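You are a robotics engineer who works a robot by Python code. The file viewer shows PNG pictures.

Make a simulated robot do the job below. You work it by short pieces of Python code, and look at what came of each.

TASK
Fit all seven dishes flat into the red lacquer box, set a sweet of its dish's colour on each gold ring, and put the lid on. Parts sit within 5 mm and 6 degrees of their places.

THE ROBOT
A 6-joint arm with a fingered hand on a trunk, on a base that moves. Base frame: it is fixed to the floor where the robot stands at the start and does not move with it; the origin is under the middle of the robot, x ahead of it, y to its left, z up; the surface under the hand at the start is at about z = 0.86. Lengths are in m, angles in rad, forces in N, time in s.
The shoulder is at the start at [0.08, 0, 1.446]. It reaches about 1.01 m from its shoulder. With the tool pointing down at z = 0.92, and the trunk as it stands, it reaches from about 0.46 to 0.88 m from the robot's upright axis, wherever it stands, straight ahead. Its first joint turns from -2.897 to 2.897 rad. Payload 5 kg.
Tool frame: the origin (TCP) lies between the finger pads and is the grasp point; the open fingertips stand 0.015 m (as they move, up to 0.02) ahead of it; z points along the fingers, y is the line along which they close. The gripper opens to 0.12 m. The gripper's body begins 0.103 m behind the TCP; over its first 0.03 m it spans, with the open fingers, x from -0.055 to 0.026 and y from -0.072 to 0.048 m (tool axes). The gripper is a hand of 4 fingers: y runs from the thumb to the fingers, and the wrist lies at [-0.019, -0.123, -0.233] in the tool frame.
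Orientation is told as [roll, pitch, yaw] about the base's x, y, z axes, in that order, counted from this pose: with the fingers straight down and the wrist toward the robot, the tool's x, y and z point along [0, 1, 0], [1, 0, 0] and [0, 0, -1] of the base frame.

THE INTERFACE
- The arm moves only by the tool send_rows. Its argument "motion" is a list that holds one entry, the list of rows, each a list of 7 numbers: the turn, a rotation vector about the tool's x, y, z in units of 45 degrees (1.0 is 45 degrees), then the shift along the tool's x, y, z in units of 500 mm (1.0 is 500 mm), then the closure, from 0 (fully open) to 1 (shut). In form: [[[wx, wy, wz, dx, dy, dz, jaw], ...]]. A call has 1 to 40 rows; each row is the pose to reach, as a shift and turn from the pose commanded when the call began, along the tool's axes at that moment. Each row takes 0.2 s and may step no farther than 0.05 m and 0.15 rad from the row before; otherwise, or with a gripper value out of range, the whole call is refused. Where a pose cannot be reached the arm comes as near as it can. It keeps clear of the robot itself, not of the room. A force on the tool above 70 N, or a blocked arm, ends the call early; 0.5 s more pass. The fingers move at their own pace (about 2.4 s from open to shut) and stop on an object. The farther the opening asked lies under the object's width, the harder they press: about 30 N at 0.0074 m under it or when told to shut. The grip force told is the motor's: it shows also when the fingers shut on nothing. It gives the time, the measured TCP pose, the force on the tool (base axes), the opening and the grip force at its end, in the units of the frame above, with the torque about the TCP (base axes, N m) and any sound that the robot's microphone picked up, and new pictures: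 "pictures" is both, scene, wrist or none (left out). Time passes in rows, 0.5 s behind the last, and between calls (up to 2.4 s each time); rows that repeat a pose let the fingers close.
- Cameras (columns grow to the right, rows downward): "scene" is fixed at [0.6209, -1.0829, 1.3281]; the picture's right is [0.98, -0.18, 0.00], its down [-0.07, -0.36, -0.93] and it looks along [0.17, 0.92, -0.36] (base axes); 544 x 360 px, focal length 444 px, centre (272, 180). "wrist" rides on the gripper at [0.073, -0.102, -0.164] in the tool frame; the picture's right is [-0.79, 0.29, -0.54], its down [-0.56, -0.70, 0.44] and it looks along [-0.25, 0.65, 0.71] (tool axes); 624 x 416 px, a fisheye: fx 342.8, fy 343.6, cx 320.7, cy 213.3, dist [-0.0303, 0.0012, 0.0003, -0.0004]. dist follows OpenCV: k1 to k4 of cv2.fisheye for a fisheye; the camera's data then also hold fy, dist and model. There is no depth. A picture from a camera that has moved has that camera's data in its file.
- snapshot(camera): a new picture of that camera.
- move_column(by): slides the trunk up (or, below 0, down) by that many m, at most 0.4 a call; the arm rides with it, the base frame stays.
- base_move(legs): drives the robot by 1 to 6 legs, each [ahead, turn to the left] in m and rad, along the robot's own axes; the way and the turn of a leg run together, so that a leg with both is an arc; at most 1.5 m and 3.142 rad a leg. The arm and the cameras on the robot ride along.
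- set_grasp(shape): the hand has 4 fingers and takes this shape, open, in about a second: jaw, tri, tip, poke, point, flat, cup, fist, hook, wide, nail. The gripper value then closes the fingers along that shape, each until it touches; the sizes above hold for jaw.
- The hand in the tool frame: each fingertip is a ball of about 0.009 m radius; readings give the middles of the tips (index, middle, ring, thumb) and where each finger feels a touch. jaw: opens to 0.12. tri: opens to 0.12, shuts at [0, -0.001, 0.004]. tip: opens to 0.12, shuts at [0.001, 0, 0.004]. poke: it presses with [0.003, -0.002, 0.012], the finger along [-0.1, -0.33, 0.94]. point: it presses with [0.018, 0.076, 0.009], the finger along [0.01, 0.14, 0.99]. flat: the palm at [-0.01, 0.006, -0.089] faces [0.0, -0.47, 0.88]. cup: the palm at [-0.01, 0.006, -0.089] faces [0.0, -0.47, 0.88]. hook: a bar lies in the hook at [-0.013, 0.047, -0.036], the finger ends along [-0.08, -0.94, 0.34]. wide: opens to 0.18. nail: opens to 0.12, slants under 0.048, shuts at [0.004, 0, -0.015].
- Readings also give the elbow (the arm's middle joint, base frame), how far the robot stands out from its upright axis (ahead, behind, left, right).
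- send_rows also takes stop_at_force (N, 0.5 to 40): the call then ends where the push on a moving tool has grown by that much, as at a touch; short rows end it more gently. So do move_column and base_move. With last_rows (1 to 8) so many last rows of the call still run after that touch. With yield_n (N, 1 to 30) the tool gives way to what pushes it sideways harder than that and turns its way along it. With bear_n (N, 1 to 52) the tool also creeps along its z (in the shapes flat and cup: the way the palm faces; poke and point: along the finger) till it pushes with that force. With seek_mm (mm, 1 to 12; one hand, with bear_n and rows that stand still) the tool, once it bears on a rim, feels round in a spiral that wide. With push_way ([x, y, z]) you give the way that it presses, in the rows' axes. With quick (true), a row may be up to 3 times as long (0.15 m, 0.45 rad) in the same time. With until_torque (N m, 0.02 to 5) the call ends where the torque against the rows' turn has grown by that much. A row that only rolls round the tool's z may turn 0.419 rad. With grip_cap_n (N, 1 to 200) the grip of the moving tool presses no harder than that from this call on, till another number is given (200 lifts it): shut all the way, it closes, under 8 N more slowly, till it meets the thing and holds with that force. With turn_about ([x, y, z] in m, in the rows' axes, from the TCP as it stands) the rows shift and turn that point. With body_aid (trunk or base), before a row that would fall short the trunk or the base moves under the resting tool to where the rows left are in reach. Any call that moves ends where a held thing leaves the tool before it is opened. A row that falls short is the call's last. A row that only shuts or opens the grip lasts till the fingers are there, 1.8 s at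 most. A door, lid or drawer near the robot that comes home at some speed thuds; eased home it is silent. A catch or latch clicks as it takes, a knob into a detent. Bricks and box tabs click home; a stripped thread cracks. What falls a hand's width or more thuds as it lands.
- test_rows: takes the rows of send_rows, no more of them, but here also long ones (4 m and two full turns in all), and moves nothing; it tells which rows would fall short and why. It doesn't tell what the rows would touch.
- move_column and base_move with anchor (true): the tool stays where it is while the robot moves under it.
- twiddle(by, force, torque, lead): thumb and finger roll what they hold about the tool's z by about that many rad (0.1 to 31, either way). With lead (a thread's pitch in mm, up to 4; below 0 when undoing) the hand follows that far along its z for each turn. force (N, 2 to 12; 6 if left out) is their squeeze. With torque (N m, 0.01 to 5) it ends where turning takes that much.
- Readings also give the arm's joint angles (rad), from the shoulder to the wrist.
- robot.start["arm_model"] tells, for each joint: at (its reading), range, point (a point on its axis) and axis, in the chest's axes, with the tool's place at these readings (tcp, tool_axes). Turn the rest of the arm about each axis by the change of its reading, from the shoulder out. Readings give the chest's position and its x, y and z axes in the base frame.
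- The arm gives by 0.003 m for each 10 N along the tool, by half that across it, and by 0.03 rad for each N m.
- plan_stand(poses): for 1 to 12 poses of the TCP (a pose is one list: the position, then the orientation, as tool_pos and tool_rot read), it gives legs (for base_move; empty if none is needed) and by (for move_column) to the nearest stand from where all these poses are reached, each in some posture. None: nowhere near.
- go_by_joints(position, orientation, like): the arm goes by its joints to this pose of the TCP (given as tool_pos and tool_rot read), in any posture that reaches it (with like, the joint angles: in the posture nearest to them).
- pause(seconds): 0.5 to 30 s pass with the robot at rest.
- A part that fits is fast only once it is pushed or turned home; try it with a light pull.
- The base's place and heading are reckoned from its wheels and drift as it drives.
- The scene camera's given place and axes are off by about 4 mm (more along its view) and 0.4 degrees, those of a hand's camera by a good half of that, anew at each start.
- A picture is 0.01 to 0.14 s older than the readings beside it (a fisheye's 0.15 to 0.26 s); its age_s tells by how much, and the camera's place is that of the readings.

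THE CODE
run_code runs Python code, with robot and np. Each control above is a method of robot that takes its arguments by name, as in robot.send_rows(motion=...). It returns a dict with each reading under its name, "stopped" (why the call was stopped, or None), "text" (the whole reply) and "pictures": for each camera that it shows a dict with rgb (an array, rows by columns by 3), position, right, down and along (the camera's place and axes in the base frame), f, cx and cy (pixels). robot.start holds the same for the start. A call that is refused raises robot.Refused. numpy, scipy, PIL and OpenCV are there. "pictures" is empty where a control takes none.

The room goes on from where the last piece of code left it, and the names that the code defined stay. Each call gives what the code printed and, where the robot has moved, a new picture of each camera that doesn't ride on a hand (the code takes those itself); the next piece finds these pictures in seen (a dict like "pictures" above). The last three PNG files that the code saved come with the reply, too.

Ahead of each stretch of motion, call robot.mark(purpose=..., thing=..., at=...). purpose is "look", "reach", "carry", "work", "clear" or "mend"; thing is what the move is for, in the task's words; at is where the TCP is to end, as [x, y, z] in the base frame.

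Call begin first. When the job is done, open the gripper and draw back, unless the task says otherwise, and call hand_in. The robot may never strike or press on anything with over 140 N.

Request:
begin()

```text
The code runs in /workdir/runs/start0.
t: 0.0
tool_pos: [0.5855, 0.4109, 1.1138]
tool_rot: [0.0, 0.001, 0.002]
wrist_force: [-0.5, 0.0, -0.4]
ft_torque: [0.03, 0.02, -0.04]
grip_width: 0.1194
grip_force: 0.1
shape: jaw
fingertips: [[0.0081, 0.0674, 0.0038], [-0.0146, 0.0694, 0.0044], [-0.0357, 0.0687, 0.0002], [-0.0002, -0.0688, 0.0013]]
joint angles: [-0.796, 0.635, 0.0, 1.691, -0.459, -1.815, 0.565]
elbow: [0.2738, 0.195, 1.1379]
trunk travel left (down, up): [-0.725, 0.115]
robot x, y, heading: [0.0018, -0.0024, 0.002]
stands out: [0.677, 0.296, 0.501, 0.338]
chest position: [0.0009, -0.0007, 1.4466]
chest axes: [[1.0, 0.0, -0.0001], [0.0, 1.0, -0.0001], [0.0001, 0.0001, 1.0]]
at 0 s; pictures: scene
```

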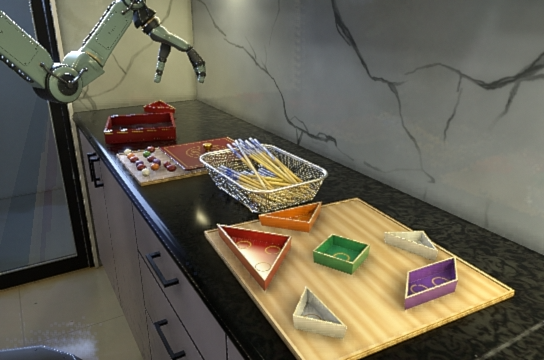

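```python
import numpy as np, cv2
from PIL import Image
print(robot.start.keys())
print(robot.start['text'] if 'text' in robot.start else '')
print(robot.start['arm_model'])
s=robot.snapshot(camera='scene'); w=robot.snapshot(camera='wrist')
print(s['text']); print(w['text'])
S=s['pictures']['scene'];W=w['pictures']['wrist']
print({k:v for k,v in S.items() if k!='rgb'});print({k:v for k,v in W.items() if k!='rgb'})
Image.fromarray(S['rgb']).resize((1632,1080),Image.LANCZOS).save('s.png')
Image.fromarray(W['rgb']).resize((1248,832),Image.LANCZOS).save('w.png')
```

```text
dict_keys(['stopped', 'text', 't', 'tool_pos', 'tool_rot', 'wrist_force', 'ft_torque', 'grip_width', 'grip_force', 'shape', 'fingertips', 'joint angles', 'elbow', 'trunk travel left (down, up)', 'robot x, y, heading', 'stands out', 'chest position', 'chest axes', 'pictures', 'arm_model'])
t: 0.0
tool_pos: [0.5855, 0.4109, 1.1138]
tool_rot: [0.0, 0.001, 0.002]
wrist_force: [-0.5, 0.0, -0.4]
ft_torque: [0.03, 0.02, -0.04]
grip_width: 0.1194
grip_force: 0.1
shape: jaw
fingertips: [[0.0081, 0.0674, 0.0038], [-0.0146, 0.0694, 0.0044], [-0.0357, 0.0687, 0.0002], [-0.0002, -0.0688, 0.0013]]
joint angles: [-0.796, 0.635, 0.0, 1.691, -0.459, -1.815, 0.565]
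elbow: [0.2738, 0.195, 1.1379]
trunk travel left (down, up): [-0.725, 0.115]
robot x, y, heading: [0.0018, -0.0024, 0.002]
stands out: [0.677, 0.296, 0.501, 0.338]
chest position: [0.0009, -0.0007, 1.4466]
chest axes: [[1.0, 0.0, -0.0001], [0.0, 1.0, -0.0001], [0.0001, 0.0001, 1.0]]
{'at': [-0.79657, 0.63547, 0.0, 1.69087, -0.45902, -1.81444, 0.56618], 'range': [[-2.86234, 2.86234], [-1.15192, 2.16421], [0.0, 0.0], [0.03491, 2.56563], [-2.86234, 2.86234], [-2.00713, 2.00713], [-3.00197, 3.00197]], 'point': [[0.0799, -0.0002, 0.1051], [0.0799, -0.0002, 0.0001], [0.1306, 0.0516, -0.0982], [0.2706, 0.1949, -0.3045], [0.3445, 0.2704, -0.2581], [0.4622, 0.3907, -0.0996], [0.5043, 0.3907, -0.1556]], 'axis': [[0.0001, 0.0001, -1.0], [0.7149, -0.6992, 0.0], [0.0, 0.0, 0.0], [0.7149, -0.6992, 0.0], [0.5089, 0.5203, 0.6858], [0.4286, -0.844, 0.3224], [0.6017, 0.0005, -0.7987]], 'slides': [False, False, False, False, False, False, False], 'tcp': [0.5851, 0.4103, -0.3326], 'tool_axes': [[-0.0002, 1.0, 0.0005], [1.0, 0.0002, -0.0001], [-0.0001, 0.0005, -1.0]]}
taken
taken
{'position': array([ 0.6209, -1.0829,  1.3281]), 'right': array([ 0.9832, -0.1824,  0.    ]), 'down': array([-0.0665, -0.3583, -0.9312]), 'along': array([ 0.1699,  0.9156, -0.3644]), 'f': 444.4, 'cx': 272.0, 'cy': 180.0, 'age_s': 0.087}
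{'position': array([0.4835, 0.4835, 1.2761]), 'right': array([ 0.2877, -0.7896,  0.542 ]), 'down': array([-0.7014, -0.5591, -0.4421]), 'along': array([ 0.6522, -0.2529, -0.7147]), 'f': 342.8, 'cx': 320.7, 'cy': 213.3, 'fy': 343.6, 'dist': array([-0.0303,  0.0012,  0.0003, -0.0004]), 'model': 'fisheye', 'age_s': 0.241}
at 0 s; pictures: s.png, w.png
```

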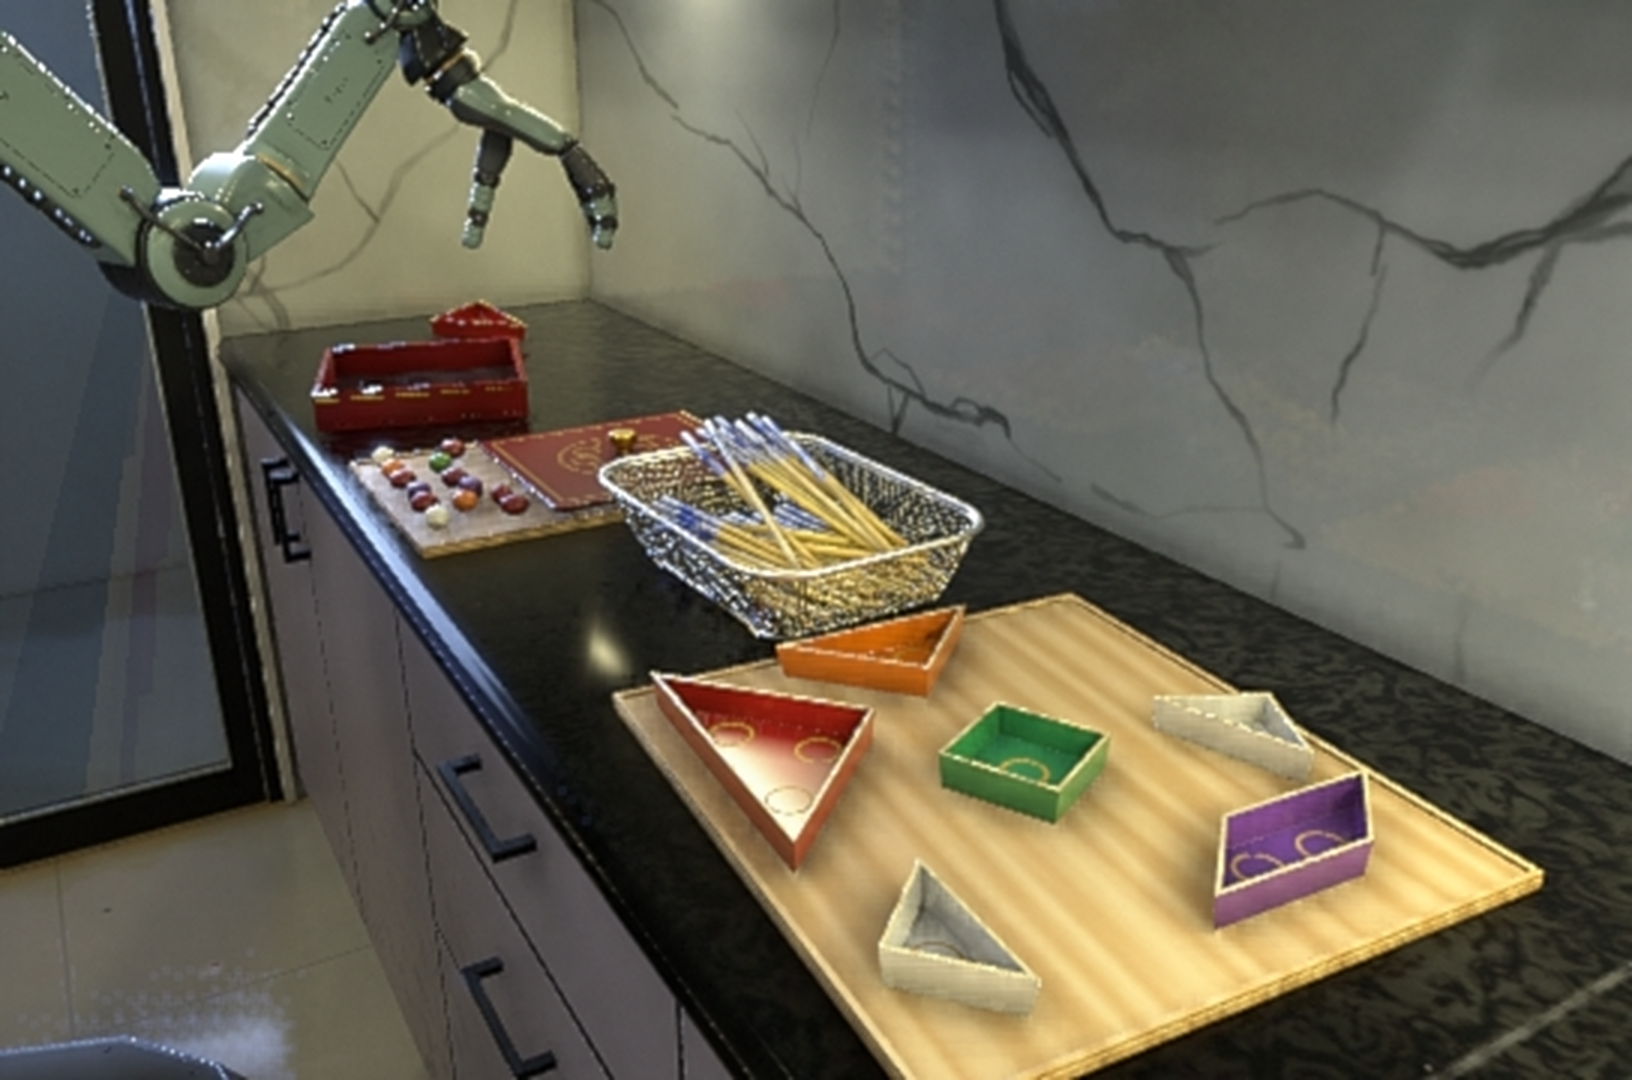

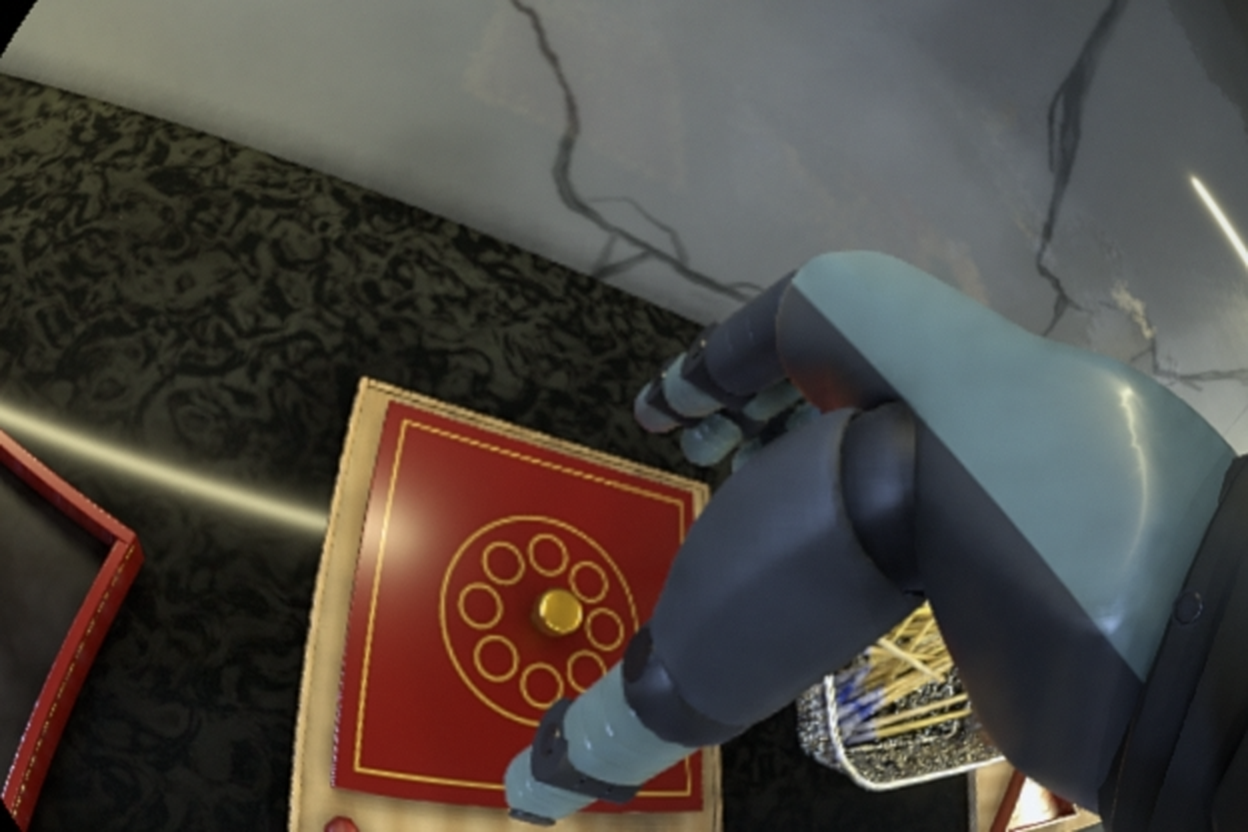

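```python
open('/workdir/runs/start0/h.py','w').write('''
import numpy as np, cv2
from PIL import Image, ImageDraw
from scipy.spatial.transform import Rotation as Rot
R0=np.array([[0,1,0],[1,0,0],[0,0,-1.]]).T
def rpy2R(r): return Rot.from_euler('xyz',r).as_matrix()@R0
def R2rpy(R): return Rot.from_matrix(R@R0.T).as_euler('xyz')
def camR(C): return np.array([C['right'],C['down'],C['along']])
def proj(C,P):
    P=np.asarray(P,float); q=(P-C['position'])@camR(C).T
    if C.get('model')=='fisheye':
        r=np.hypot(q[...,0],q[...,1]); th=np.arctan2(r,q[...,2]); k=C['dist']
        td=th*(1+k[0]*th**2+k[1]*th**4+k[2]*th**6+k[3]*th**8); s=td/np.maximum(r,1e-12)
        return np.stack([C['cx']+C['f']*q[...,0]*s,C['cy']+C['fy']*q[...,1]*s],-1)
    return np.stack([C['cx']+C['f']*q[...,0]/q[...,2],C['cy']+C['f']*q[...,1]/q[...,2]],-1)
def ray(C,uv):
    uv=np.asarray(uv,float)
    x=(uv[...,0]-C['cx'])/C['f']; y=(uv[...,1]-C['cy'])/C.get('fy',C['f'])
    if C.get('model')=='fisheye':
        td=np.hypot(x,y); th=td.copy(); k=C['dist']
        for _ in range(20): th=td/(1+k[0]*th**2+k[1]*th**4+k[2]*th**6+k[3]*th**8)
        s=np.sin(th)/np.maximum(td,1e-12); d=np.stack([x*s,y*s,np.cos(th)],-1)
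    else:
        d=np.stack([x,y,np.ones_like(x)],-1); d/=np.linalg.norm(d,axis=-1,keepdims=True)
    return d@camR(C)
def hit(C,uv,z):
    d=ray(C,uv); t=(z-C['position'][2])/d[...,2]
    return C['position']+d*t[...,None]
def topdown(C,xr,yr,z,res=0.0005,grid=0.05,name=None):
    # picture up = +x, picture left = +y
    xs=np.arange(xr[1],xr[0],-res); ys=np.arange(yr[1],yr[0],-res)
    X,Y=np.meshgrid(xs,ys,indexing='ij'); P=np.stack([X,Y,np.full_like(X,z)],-1)
    uv=proj(C,P).astype(np.float32)
    im=cv2.remap(C['rgb'],uv[...,0],uv[...,1],cv2.INTER_CUBIC)
    if grid:
        for x in np.arange(np.ceil(xr[0]/grid)*grid,xr[1],grid):
            r=int(round((xr[1]-x)/res)); cv2.line(im,(0,r),(12,r),(0,255,255),1); cv2.putText(im,'%.2f'%x,(14,r+4),0,0.45,(0,255,255),1)
            for y in np.arange(np.ceil(yr[0]/grid)*grid,yr[1],grid):
                c=int(round((yr[1]-y)/res)); cv2.drawMarker(im,(c,r),(0,255,255),cv2.MARKER_CROSS,6,1)
        for y in np.arange(np.ceil(yr[0]/grid)*grid,yr[1],grid):
            c=int(round((yr[1]-y)/res)); cv2.putText(im,'%.2f'%y,(c-16,12),0,0.45,(0,255,255),1)
    if name: Image.fromarray(im).save(name)
    return im
def crop(C,u0,v0,u1,v1,k,name=None,polys=(),ticks=10,gamma=1):
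    rgb=C['rgb']
    if gamma!=1: rgb=(255*(rgb/255.)**gamma).astype(np.uint8)
    im=np.array(Image.fromarray(rgb[v0:v1,u0:u1]).resize(((u1-u0)*k,(v1-v0)*k),Image.BICUBIC))
    T=lambda uv:(np.asarray(uv)-[u0,v0]+0.5)*k-0.5
    if ticks:
        for u in range(-(-u0//ticks)*ticks,u1,ticks):
            c=int(T([u,0])[0]); cv2.line(im,(c,0),(c,6),(0,255,255),1); cv2.putText(im,str(u),(c-12,18),0,0.4,(0,255,255),1)
        for v in range(-(-v0//ticks)*ticks,v1,ticks):
            c=int(T([0,v])[1]); cv2.line(im,(0,c),(6,c),(0,255,255),1); cv2.putText(im,str(v),(8,c+4),0,0.4,(0,255,255),1)
    for p in polys:
        p=np.asarray(p); q=[]
        for i in range(len(p)):
            for t in np.linspace(0,1,8,endpoint=False): q.append(p[i]*(1-t)+p[(i+1)%len(p)]*t)
        q=T(proj(C,np.array(q)))
        cv2.polylines(im,[np.round(q*16).astype(np.int32)],True,(0,255,255),1,cv2.LINE_AA,4)
    if name: Image.fromarray(im).save(name)
    return im
''')
exec(open('/workdir/runs/start0/h.py').read())
S0=S;W0=W
print(rpy2R([0,0,0]))
topdown(S,(0.4,1.2),(-0.7,0.3),0.90,res=0.0008,name='a.png')
crop(S,195,190,400,360,7,'b.png')
crop(S,90,90,250,200,9,'c.png')
```

```text
[[ 0.  1.  0.]
 [ 1.  0.  0.]
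 [ 0.  0. -1.]]
at 0 s; pictures: a.png, b.png, c.png
```

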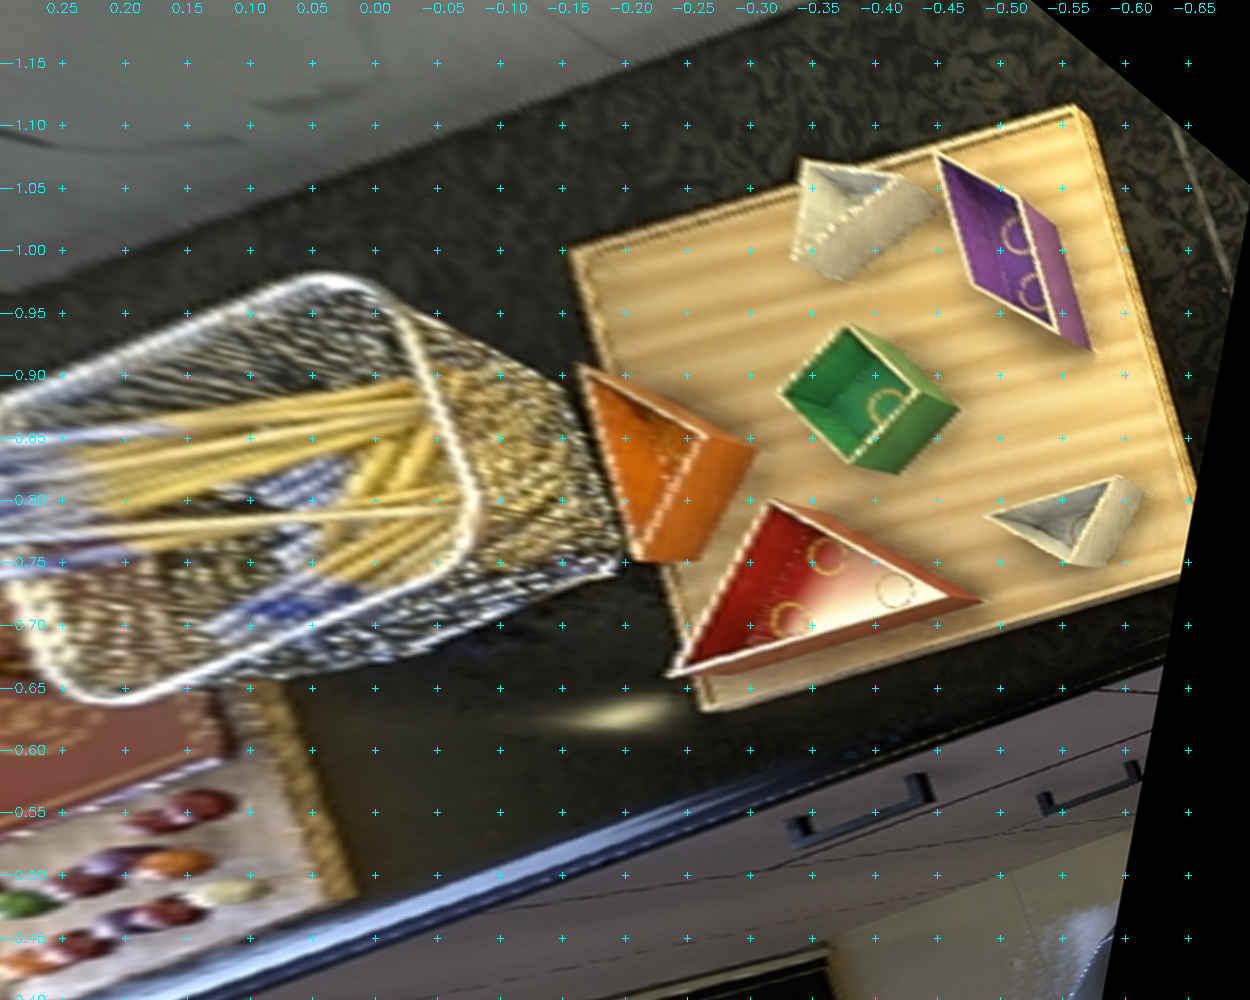

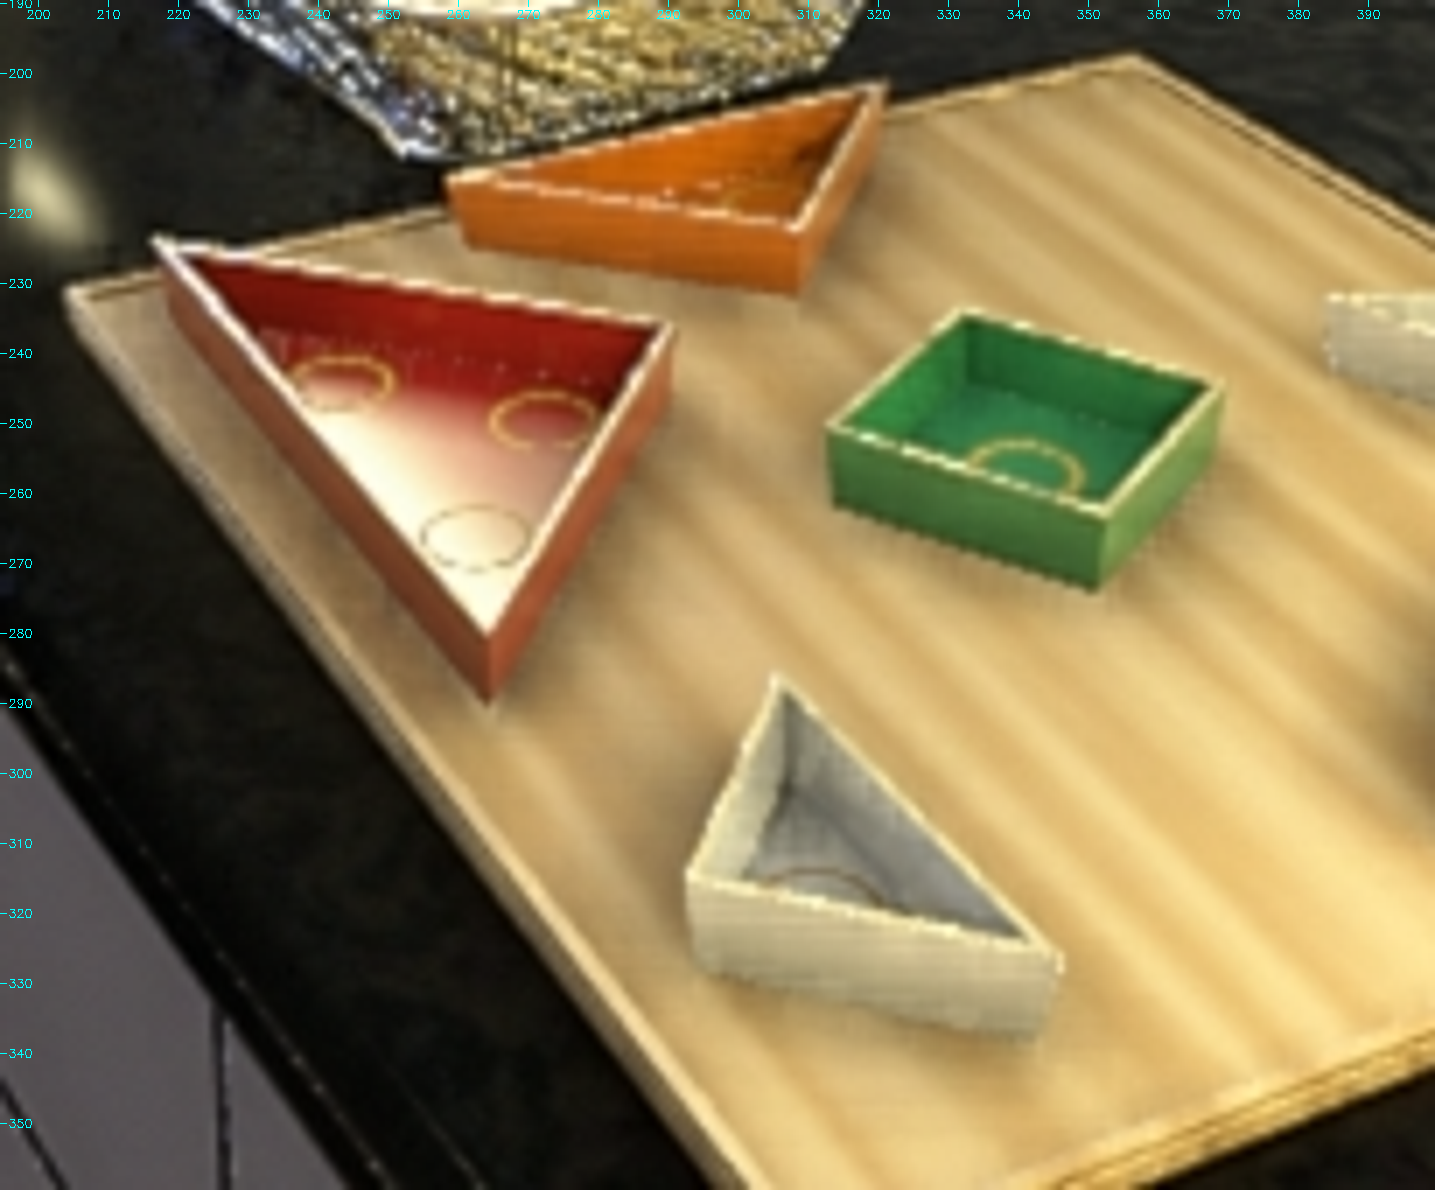

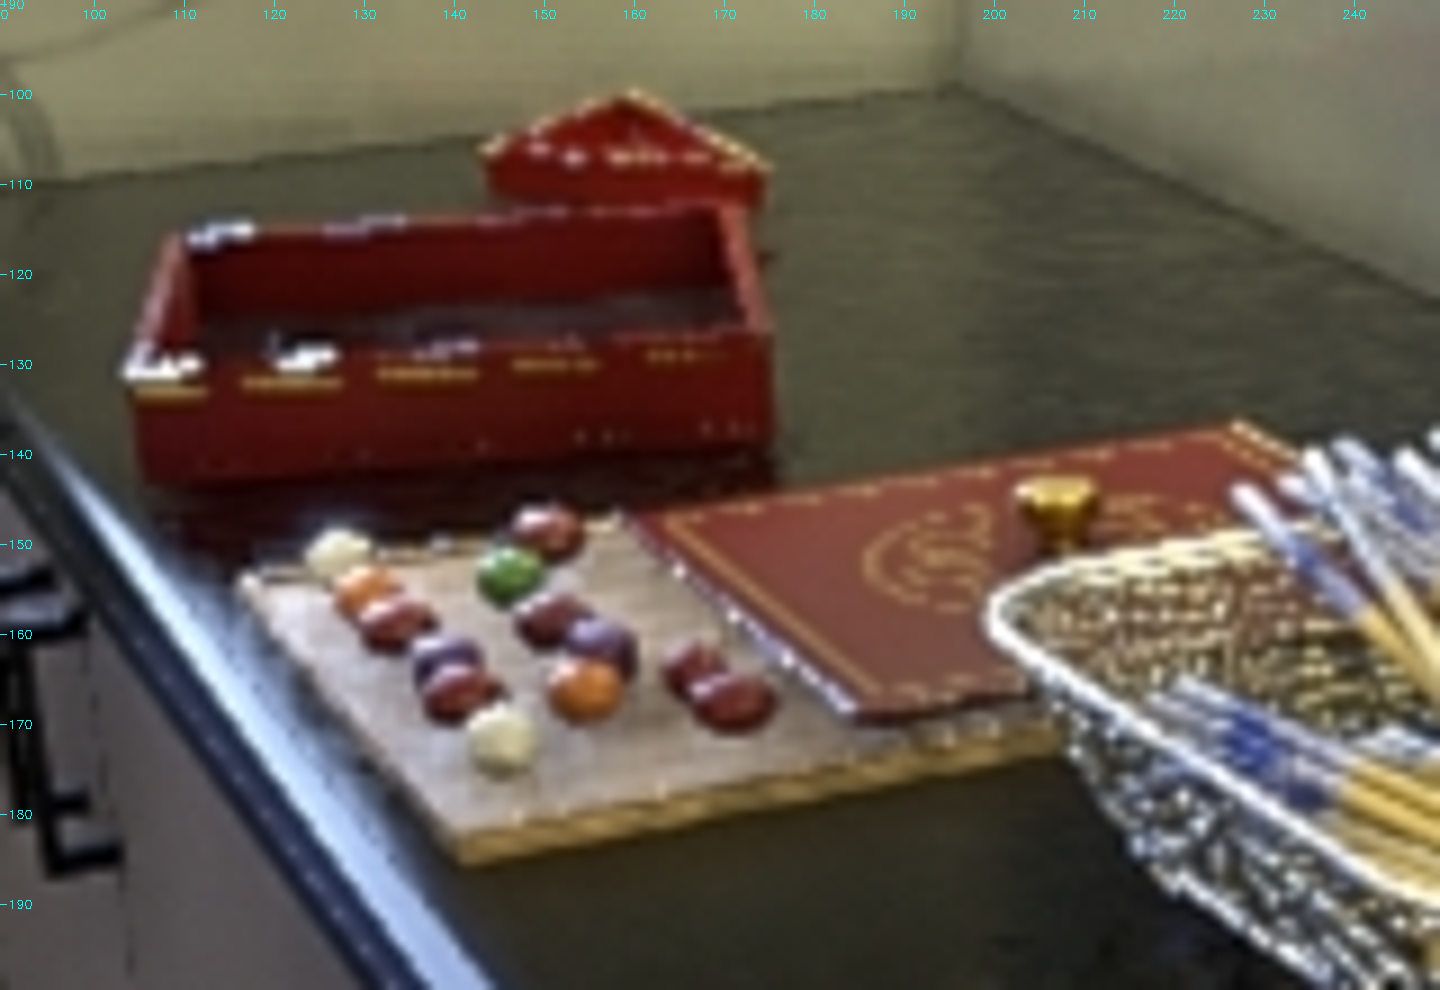

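```python
crop(S,370,215,530,320,9,'a.png')
topdown(W,(0.3,1.1),(0.0,1.0),0.875,res=0.0008,name='b.png')
topdown(S,(0.2,1.0),(0.0,1.3),0.905,res=0.001,name='c.png')
```

```text
at 0 s; pictures: a.png, b.png, c.png
```

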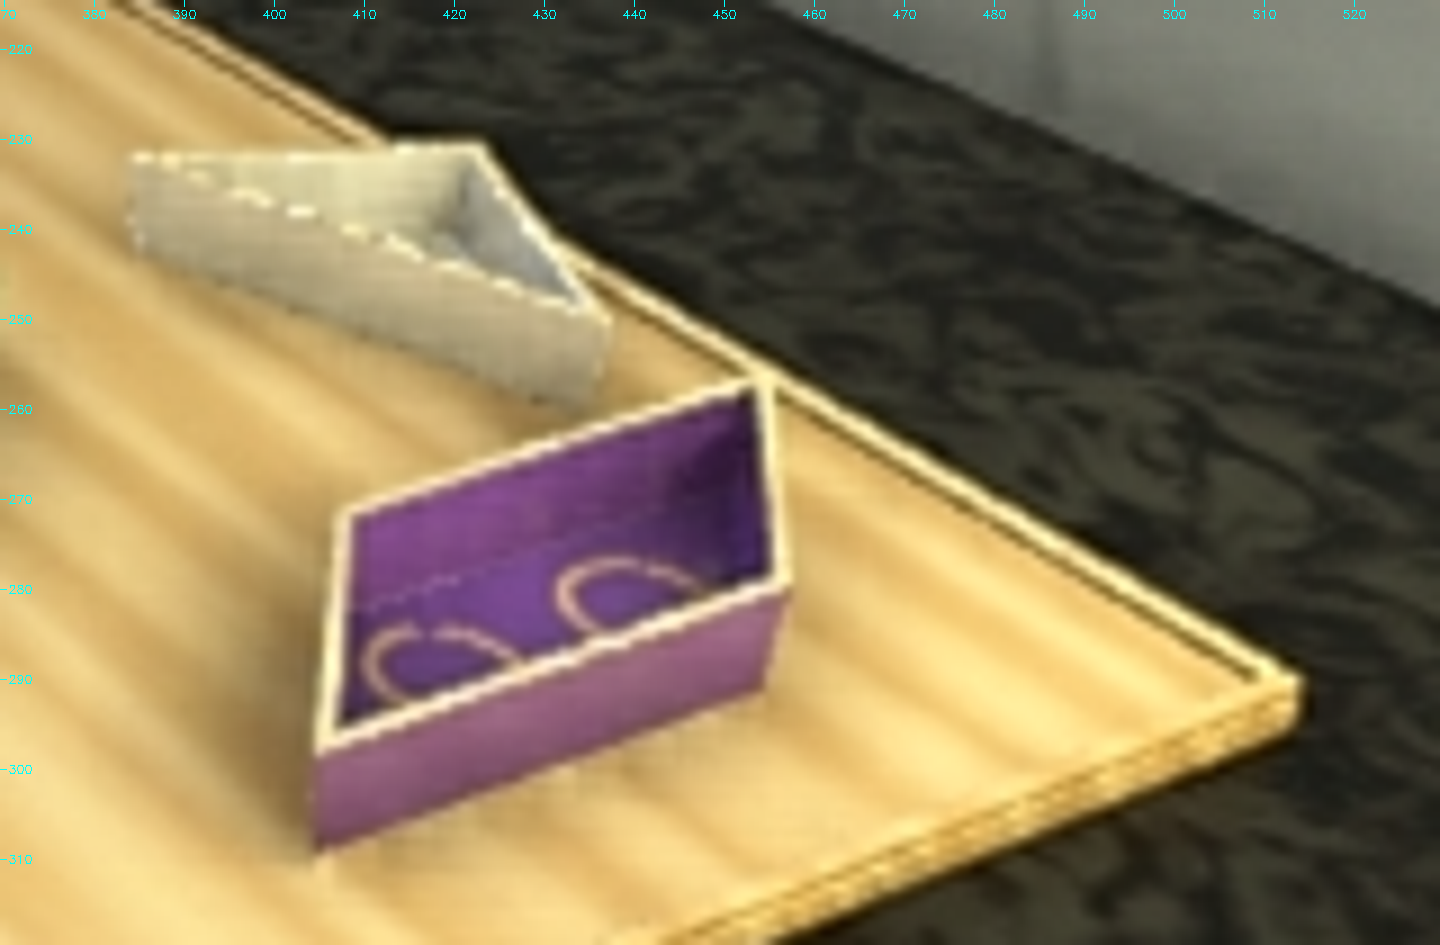

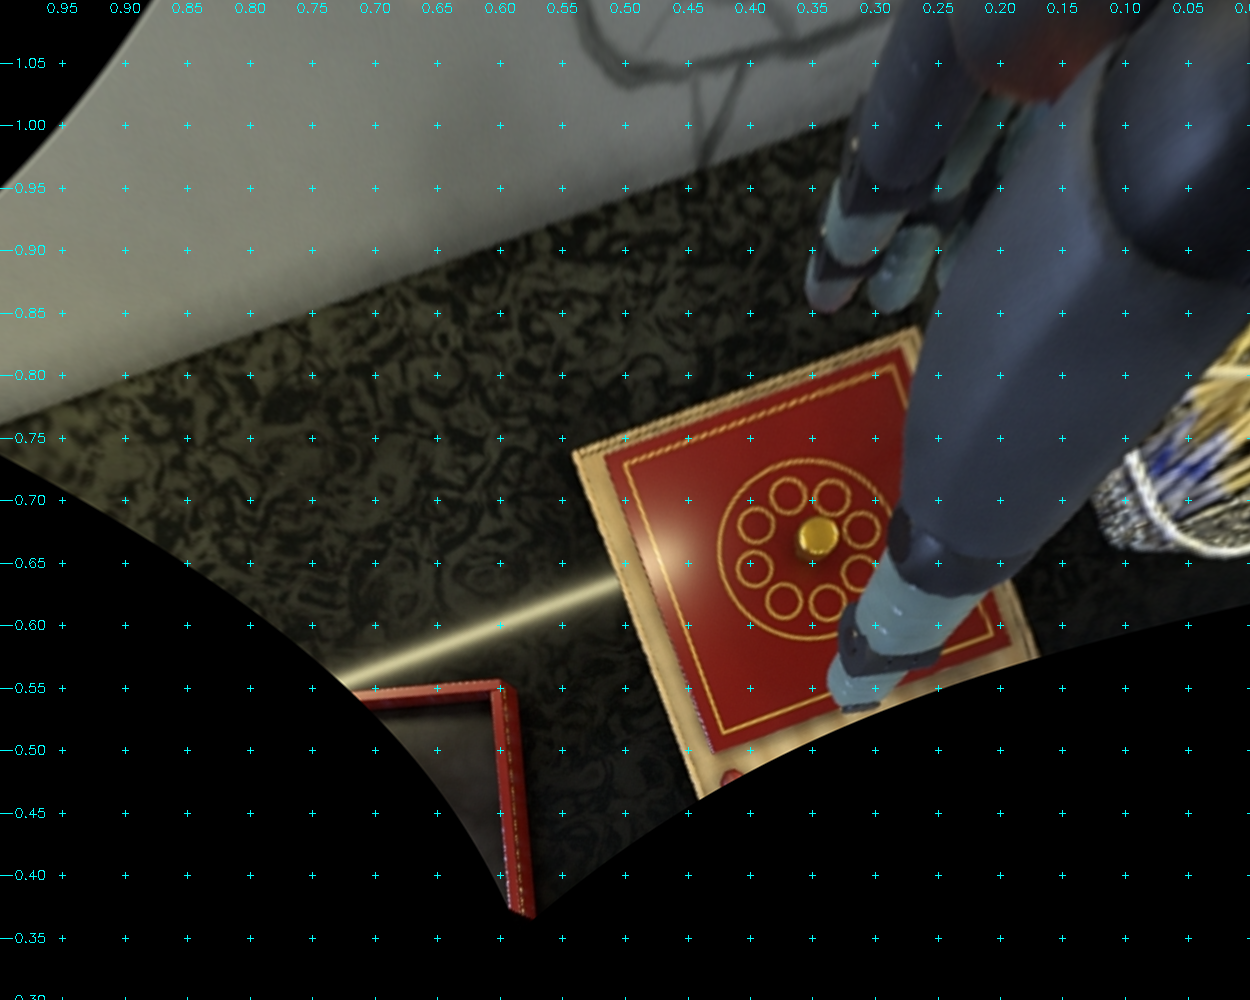

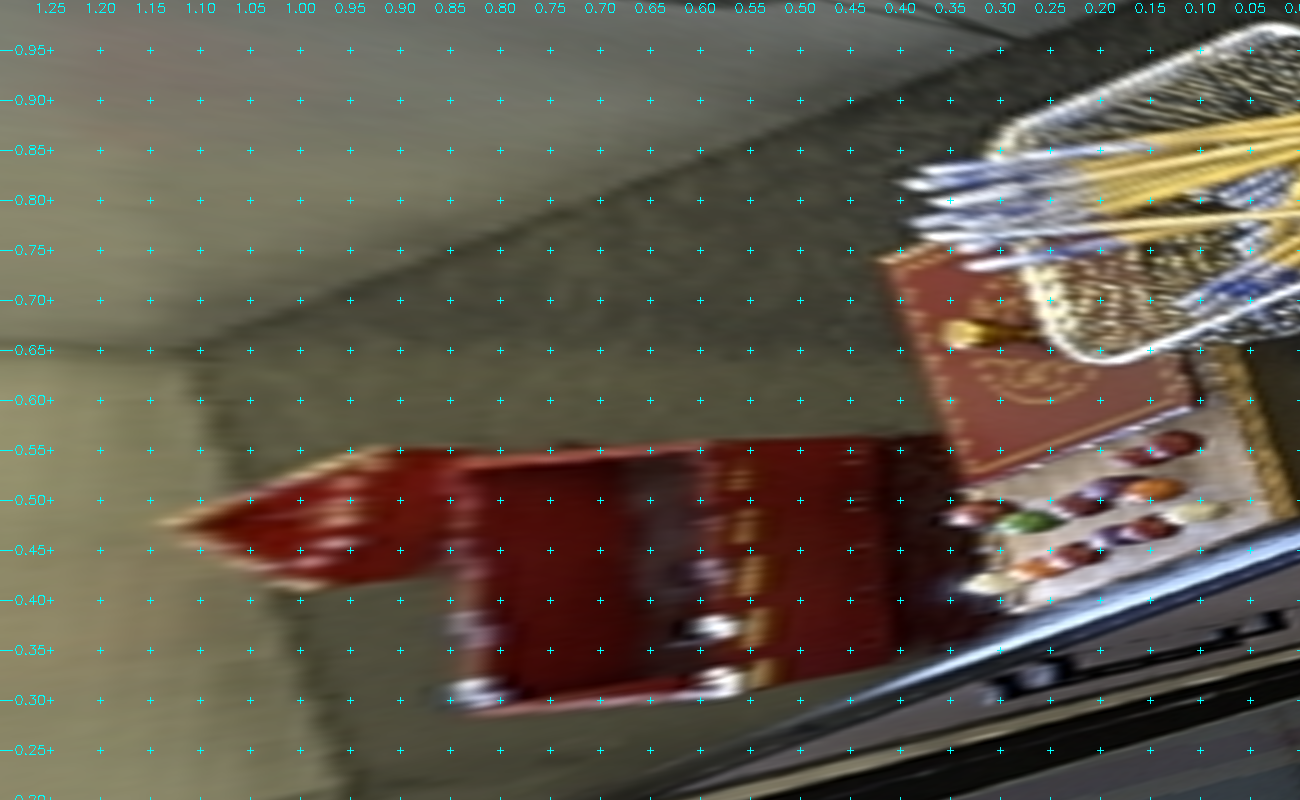

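```python
px=dict(red=[(215.8,223.6),(291,236.2),(264.2,280.5)],
orange=[(257.8,215),(321.5,201.3),(309,222.8)],
green=[(312.3,250.7),(331.8,233.5),(369.5,244.6),(352.3,263.6)],
w1=[(305.3,285.6),(346.5,326.6),(292.3,315.2)],
w2=[(383.6,231.8),(423.2,230.4),(437.6,250.3)],
purple=[(407,271.2),(455,255.7),(457.3,279.6),(404.7,298.4)])
for z in (0.885,0.895):
  print(z)
  for k,v in px.items():
    P=hit(S,np.array(v),z); d=np.roll(P,-1,0)-P
    print(k,np.round(P[:,:2],3).tolist(),np.round(np.linalg.norm(d,axis=1),4),np.round(np.degrees(np.arctan2(d[:,1],d[:,0])),1))
# heights
from scipy.optimize import least_squares
for top,bot in [((264.2,280.5),(264.3,290)),((352.3,263.6),(351.3,274.2)),((309,222.8),(308.5,232)),((404.7,298.4),(404.5,309.7)),((457.3,279.6),(454.3,291.3))]:
    P=hit(S,np.array(top),0.895)
    r=least_squares(lambda h:proj(S,P-[0,0,h[0]])-bot,[0.02]); print(r.x,r.fun)
# counter
print(hit(S,np.array([(196,99.5),(73,113),(452,215),(529,249.5),(186,300),(227,360)]),0.86))
print(hit(W,np.array([(0,36),(345,160)]),0.86))
def tri(obs):
    A=np.zeros((3,3));b=np.zeros(3)
    for C,uv in obs:
        d=ray(C,np.array(uv,float));M=np.eye(3)-np.outer(d,d);A+=M;b+=M@C['position']
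    P=np.linalg.solve(A,b);return P,[np.round(proj(C,P)-uv,1) for C,uv in obs]
print('box corner',tri([(S,(175.5,126)),(W,(68,266))]))
print('lid corner',tri([(S,(227,136.7)),(W,(195,200.5))]),tri([(S,(159.3,146.5)),(W,(165,393))]))
print('knob',tri([(S,(207,144)),(W,(280,305))]))
```

```text
0.885
red [[0.659, -0.204], [0.808, -0.29], [0.727, -0.437]] [0.172  0.1678 0.2426] [ -29.9 -118.9  106.3]
orange [[0.756, -0.179], [0.92, -0.132], [0.86, -0.238]] [0.171  0.122  0.1201] [  16.  -119.4  150.5]
green [[0.836, -0.355], [0.894, -0.294], [0.954, -0.353], [0.896, -0.413]] [0.0843 0.0835 0.084  0.084 ] [  45.8  -44.3 -133.8  135.9]
w1 [[0.793, -0.465], [0.827, -0.577], [0.754, -0.537]] [0.1171 0.0835 0.0819] [-73.1 151.3  61.4]
w2 [[1.004, -0.307], [1.089, -0.317], [1.076, -0.398]] [0.0857 0.0825 0.116 ] [ -6.3 -99.2 128.4]
purple [[0.984, -0.455], [1.098, -0.423], [1.058, -0.496], [0.943, -0.529]] [0.1191 0.0838 0.119  0.0839] [  16.  -118.9 -163.9   61.2]
0.895
red [[0.658, -0.224], [0.804, -0.308], [0.725, -0.452]] [0.1681 0.1641 0.2371] [ -29.9 -118.9  106.3]
orange [[0.753, -0.199], [0.913, -0.153], [0.855, -0.257]] [0.1671 0.1192 0.1174] [  16.  -119.4  150.5]
green [[0.831, -0.371], [0.888, -0.312], [0.947, -0.369], [0.89, -0.429]] [0.0824 0.0816 0.0821 0.0821] [  45.8  -44.3 -133.8  135.9]
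w1 [[0.789, -0.479], [0.823, -0.588], [0.751, -0.549]] [0.1144 0.0817 0.08  ] [-73.1 151.3  61.4]
w2 [[0.995, -0.325], [1.079, -0.334], [1.066, -0.413]] [0.0838 0.0807 0.1133] [ -6.3 -99.2 128.4]
purple [[0.976, -0.47], [1.087, -0.437], [1.048, -0.509], [0.936, -0.541]] [0.1164 0.0819 0.1163 0.082 ] [  16.  -118.9 -163.9   61.2]
[0.01917797] [-0.01331633  0.00010015]
[0.02249167] [0.20152922 0.01538466]
[0.02227571] [0.20333719 0.00688719]
[0.02152315] [-1.24527371 -0.16245753]
[0.02405803] [0.88342418 0.15800852]
[[ 0.65391008  1.33676352  0.86      ]
 [ 0.07686506  1.11395476  0.86      ]
 [ 1.22283986 -0.2129756   0.86      ]
 [ 1.28913393 -0.39081313  0.86      ]
 [ 0.59176958 -0.43367229  0.86      ]
 [ 0.64829887 -0.58489879  0.86      ]]
[[0.76121333 1.04618713 0.86      ]
 [1.02049437 0.33133407 0.86      ]]
box corner (array([0.55688294, 0.59178539, 0.90577267]), [array([-1.2,  0.3]), array([ 1.9, -3.7])])
lid corner (array([0.74302791, 0.51701757, 0.87301493]), [array([-1.2,  0.9]), array([ 2. , -3.6])]) (array([0.50190023, 0.43107311, 0.87743858]), [array([-1.5,  0.1]), array([ 1.5, -3.9])])
knob (array([0.66426844, 0.35379822, 0.89915223]), [array([-0.9,  0.5]), array([ 1.2, -2.5])])
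at 0 s; pictures: none, as the robot has not moved
```

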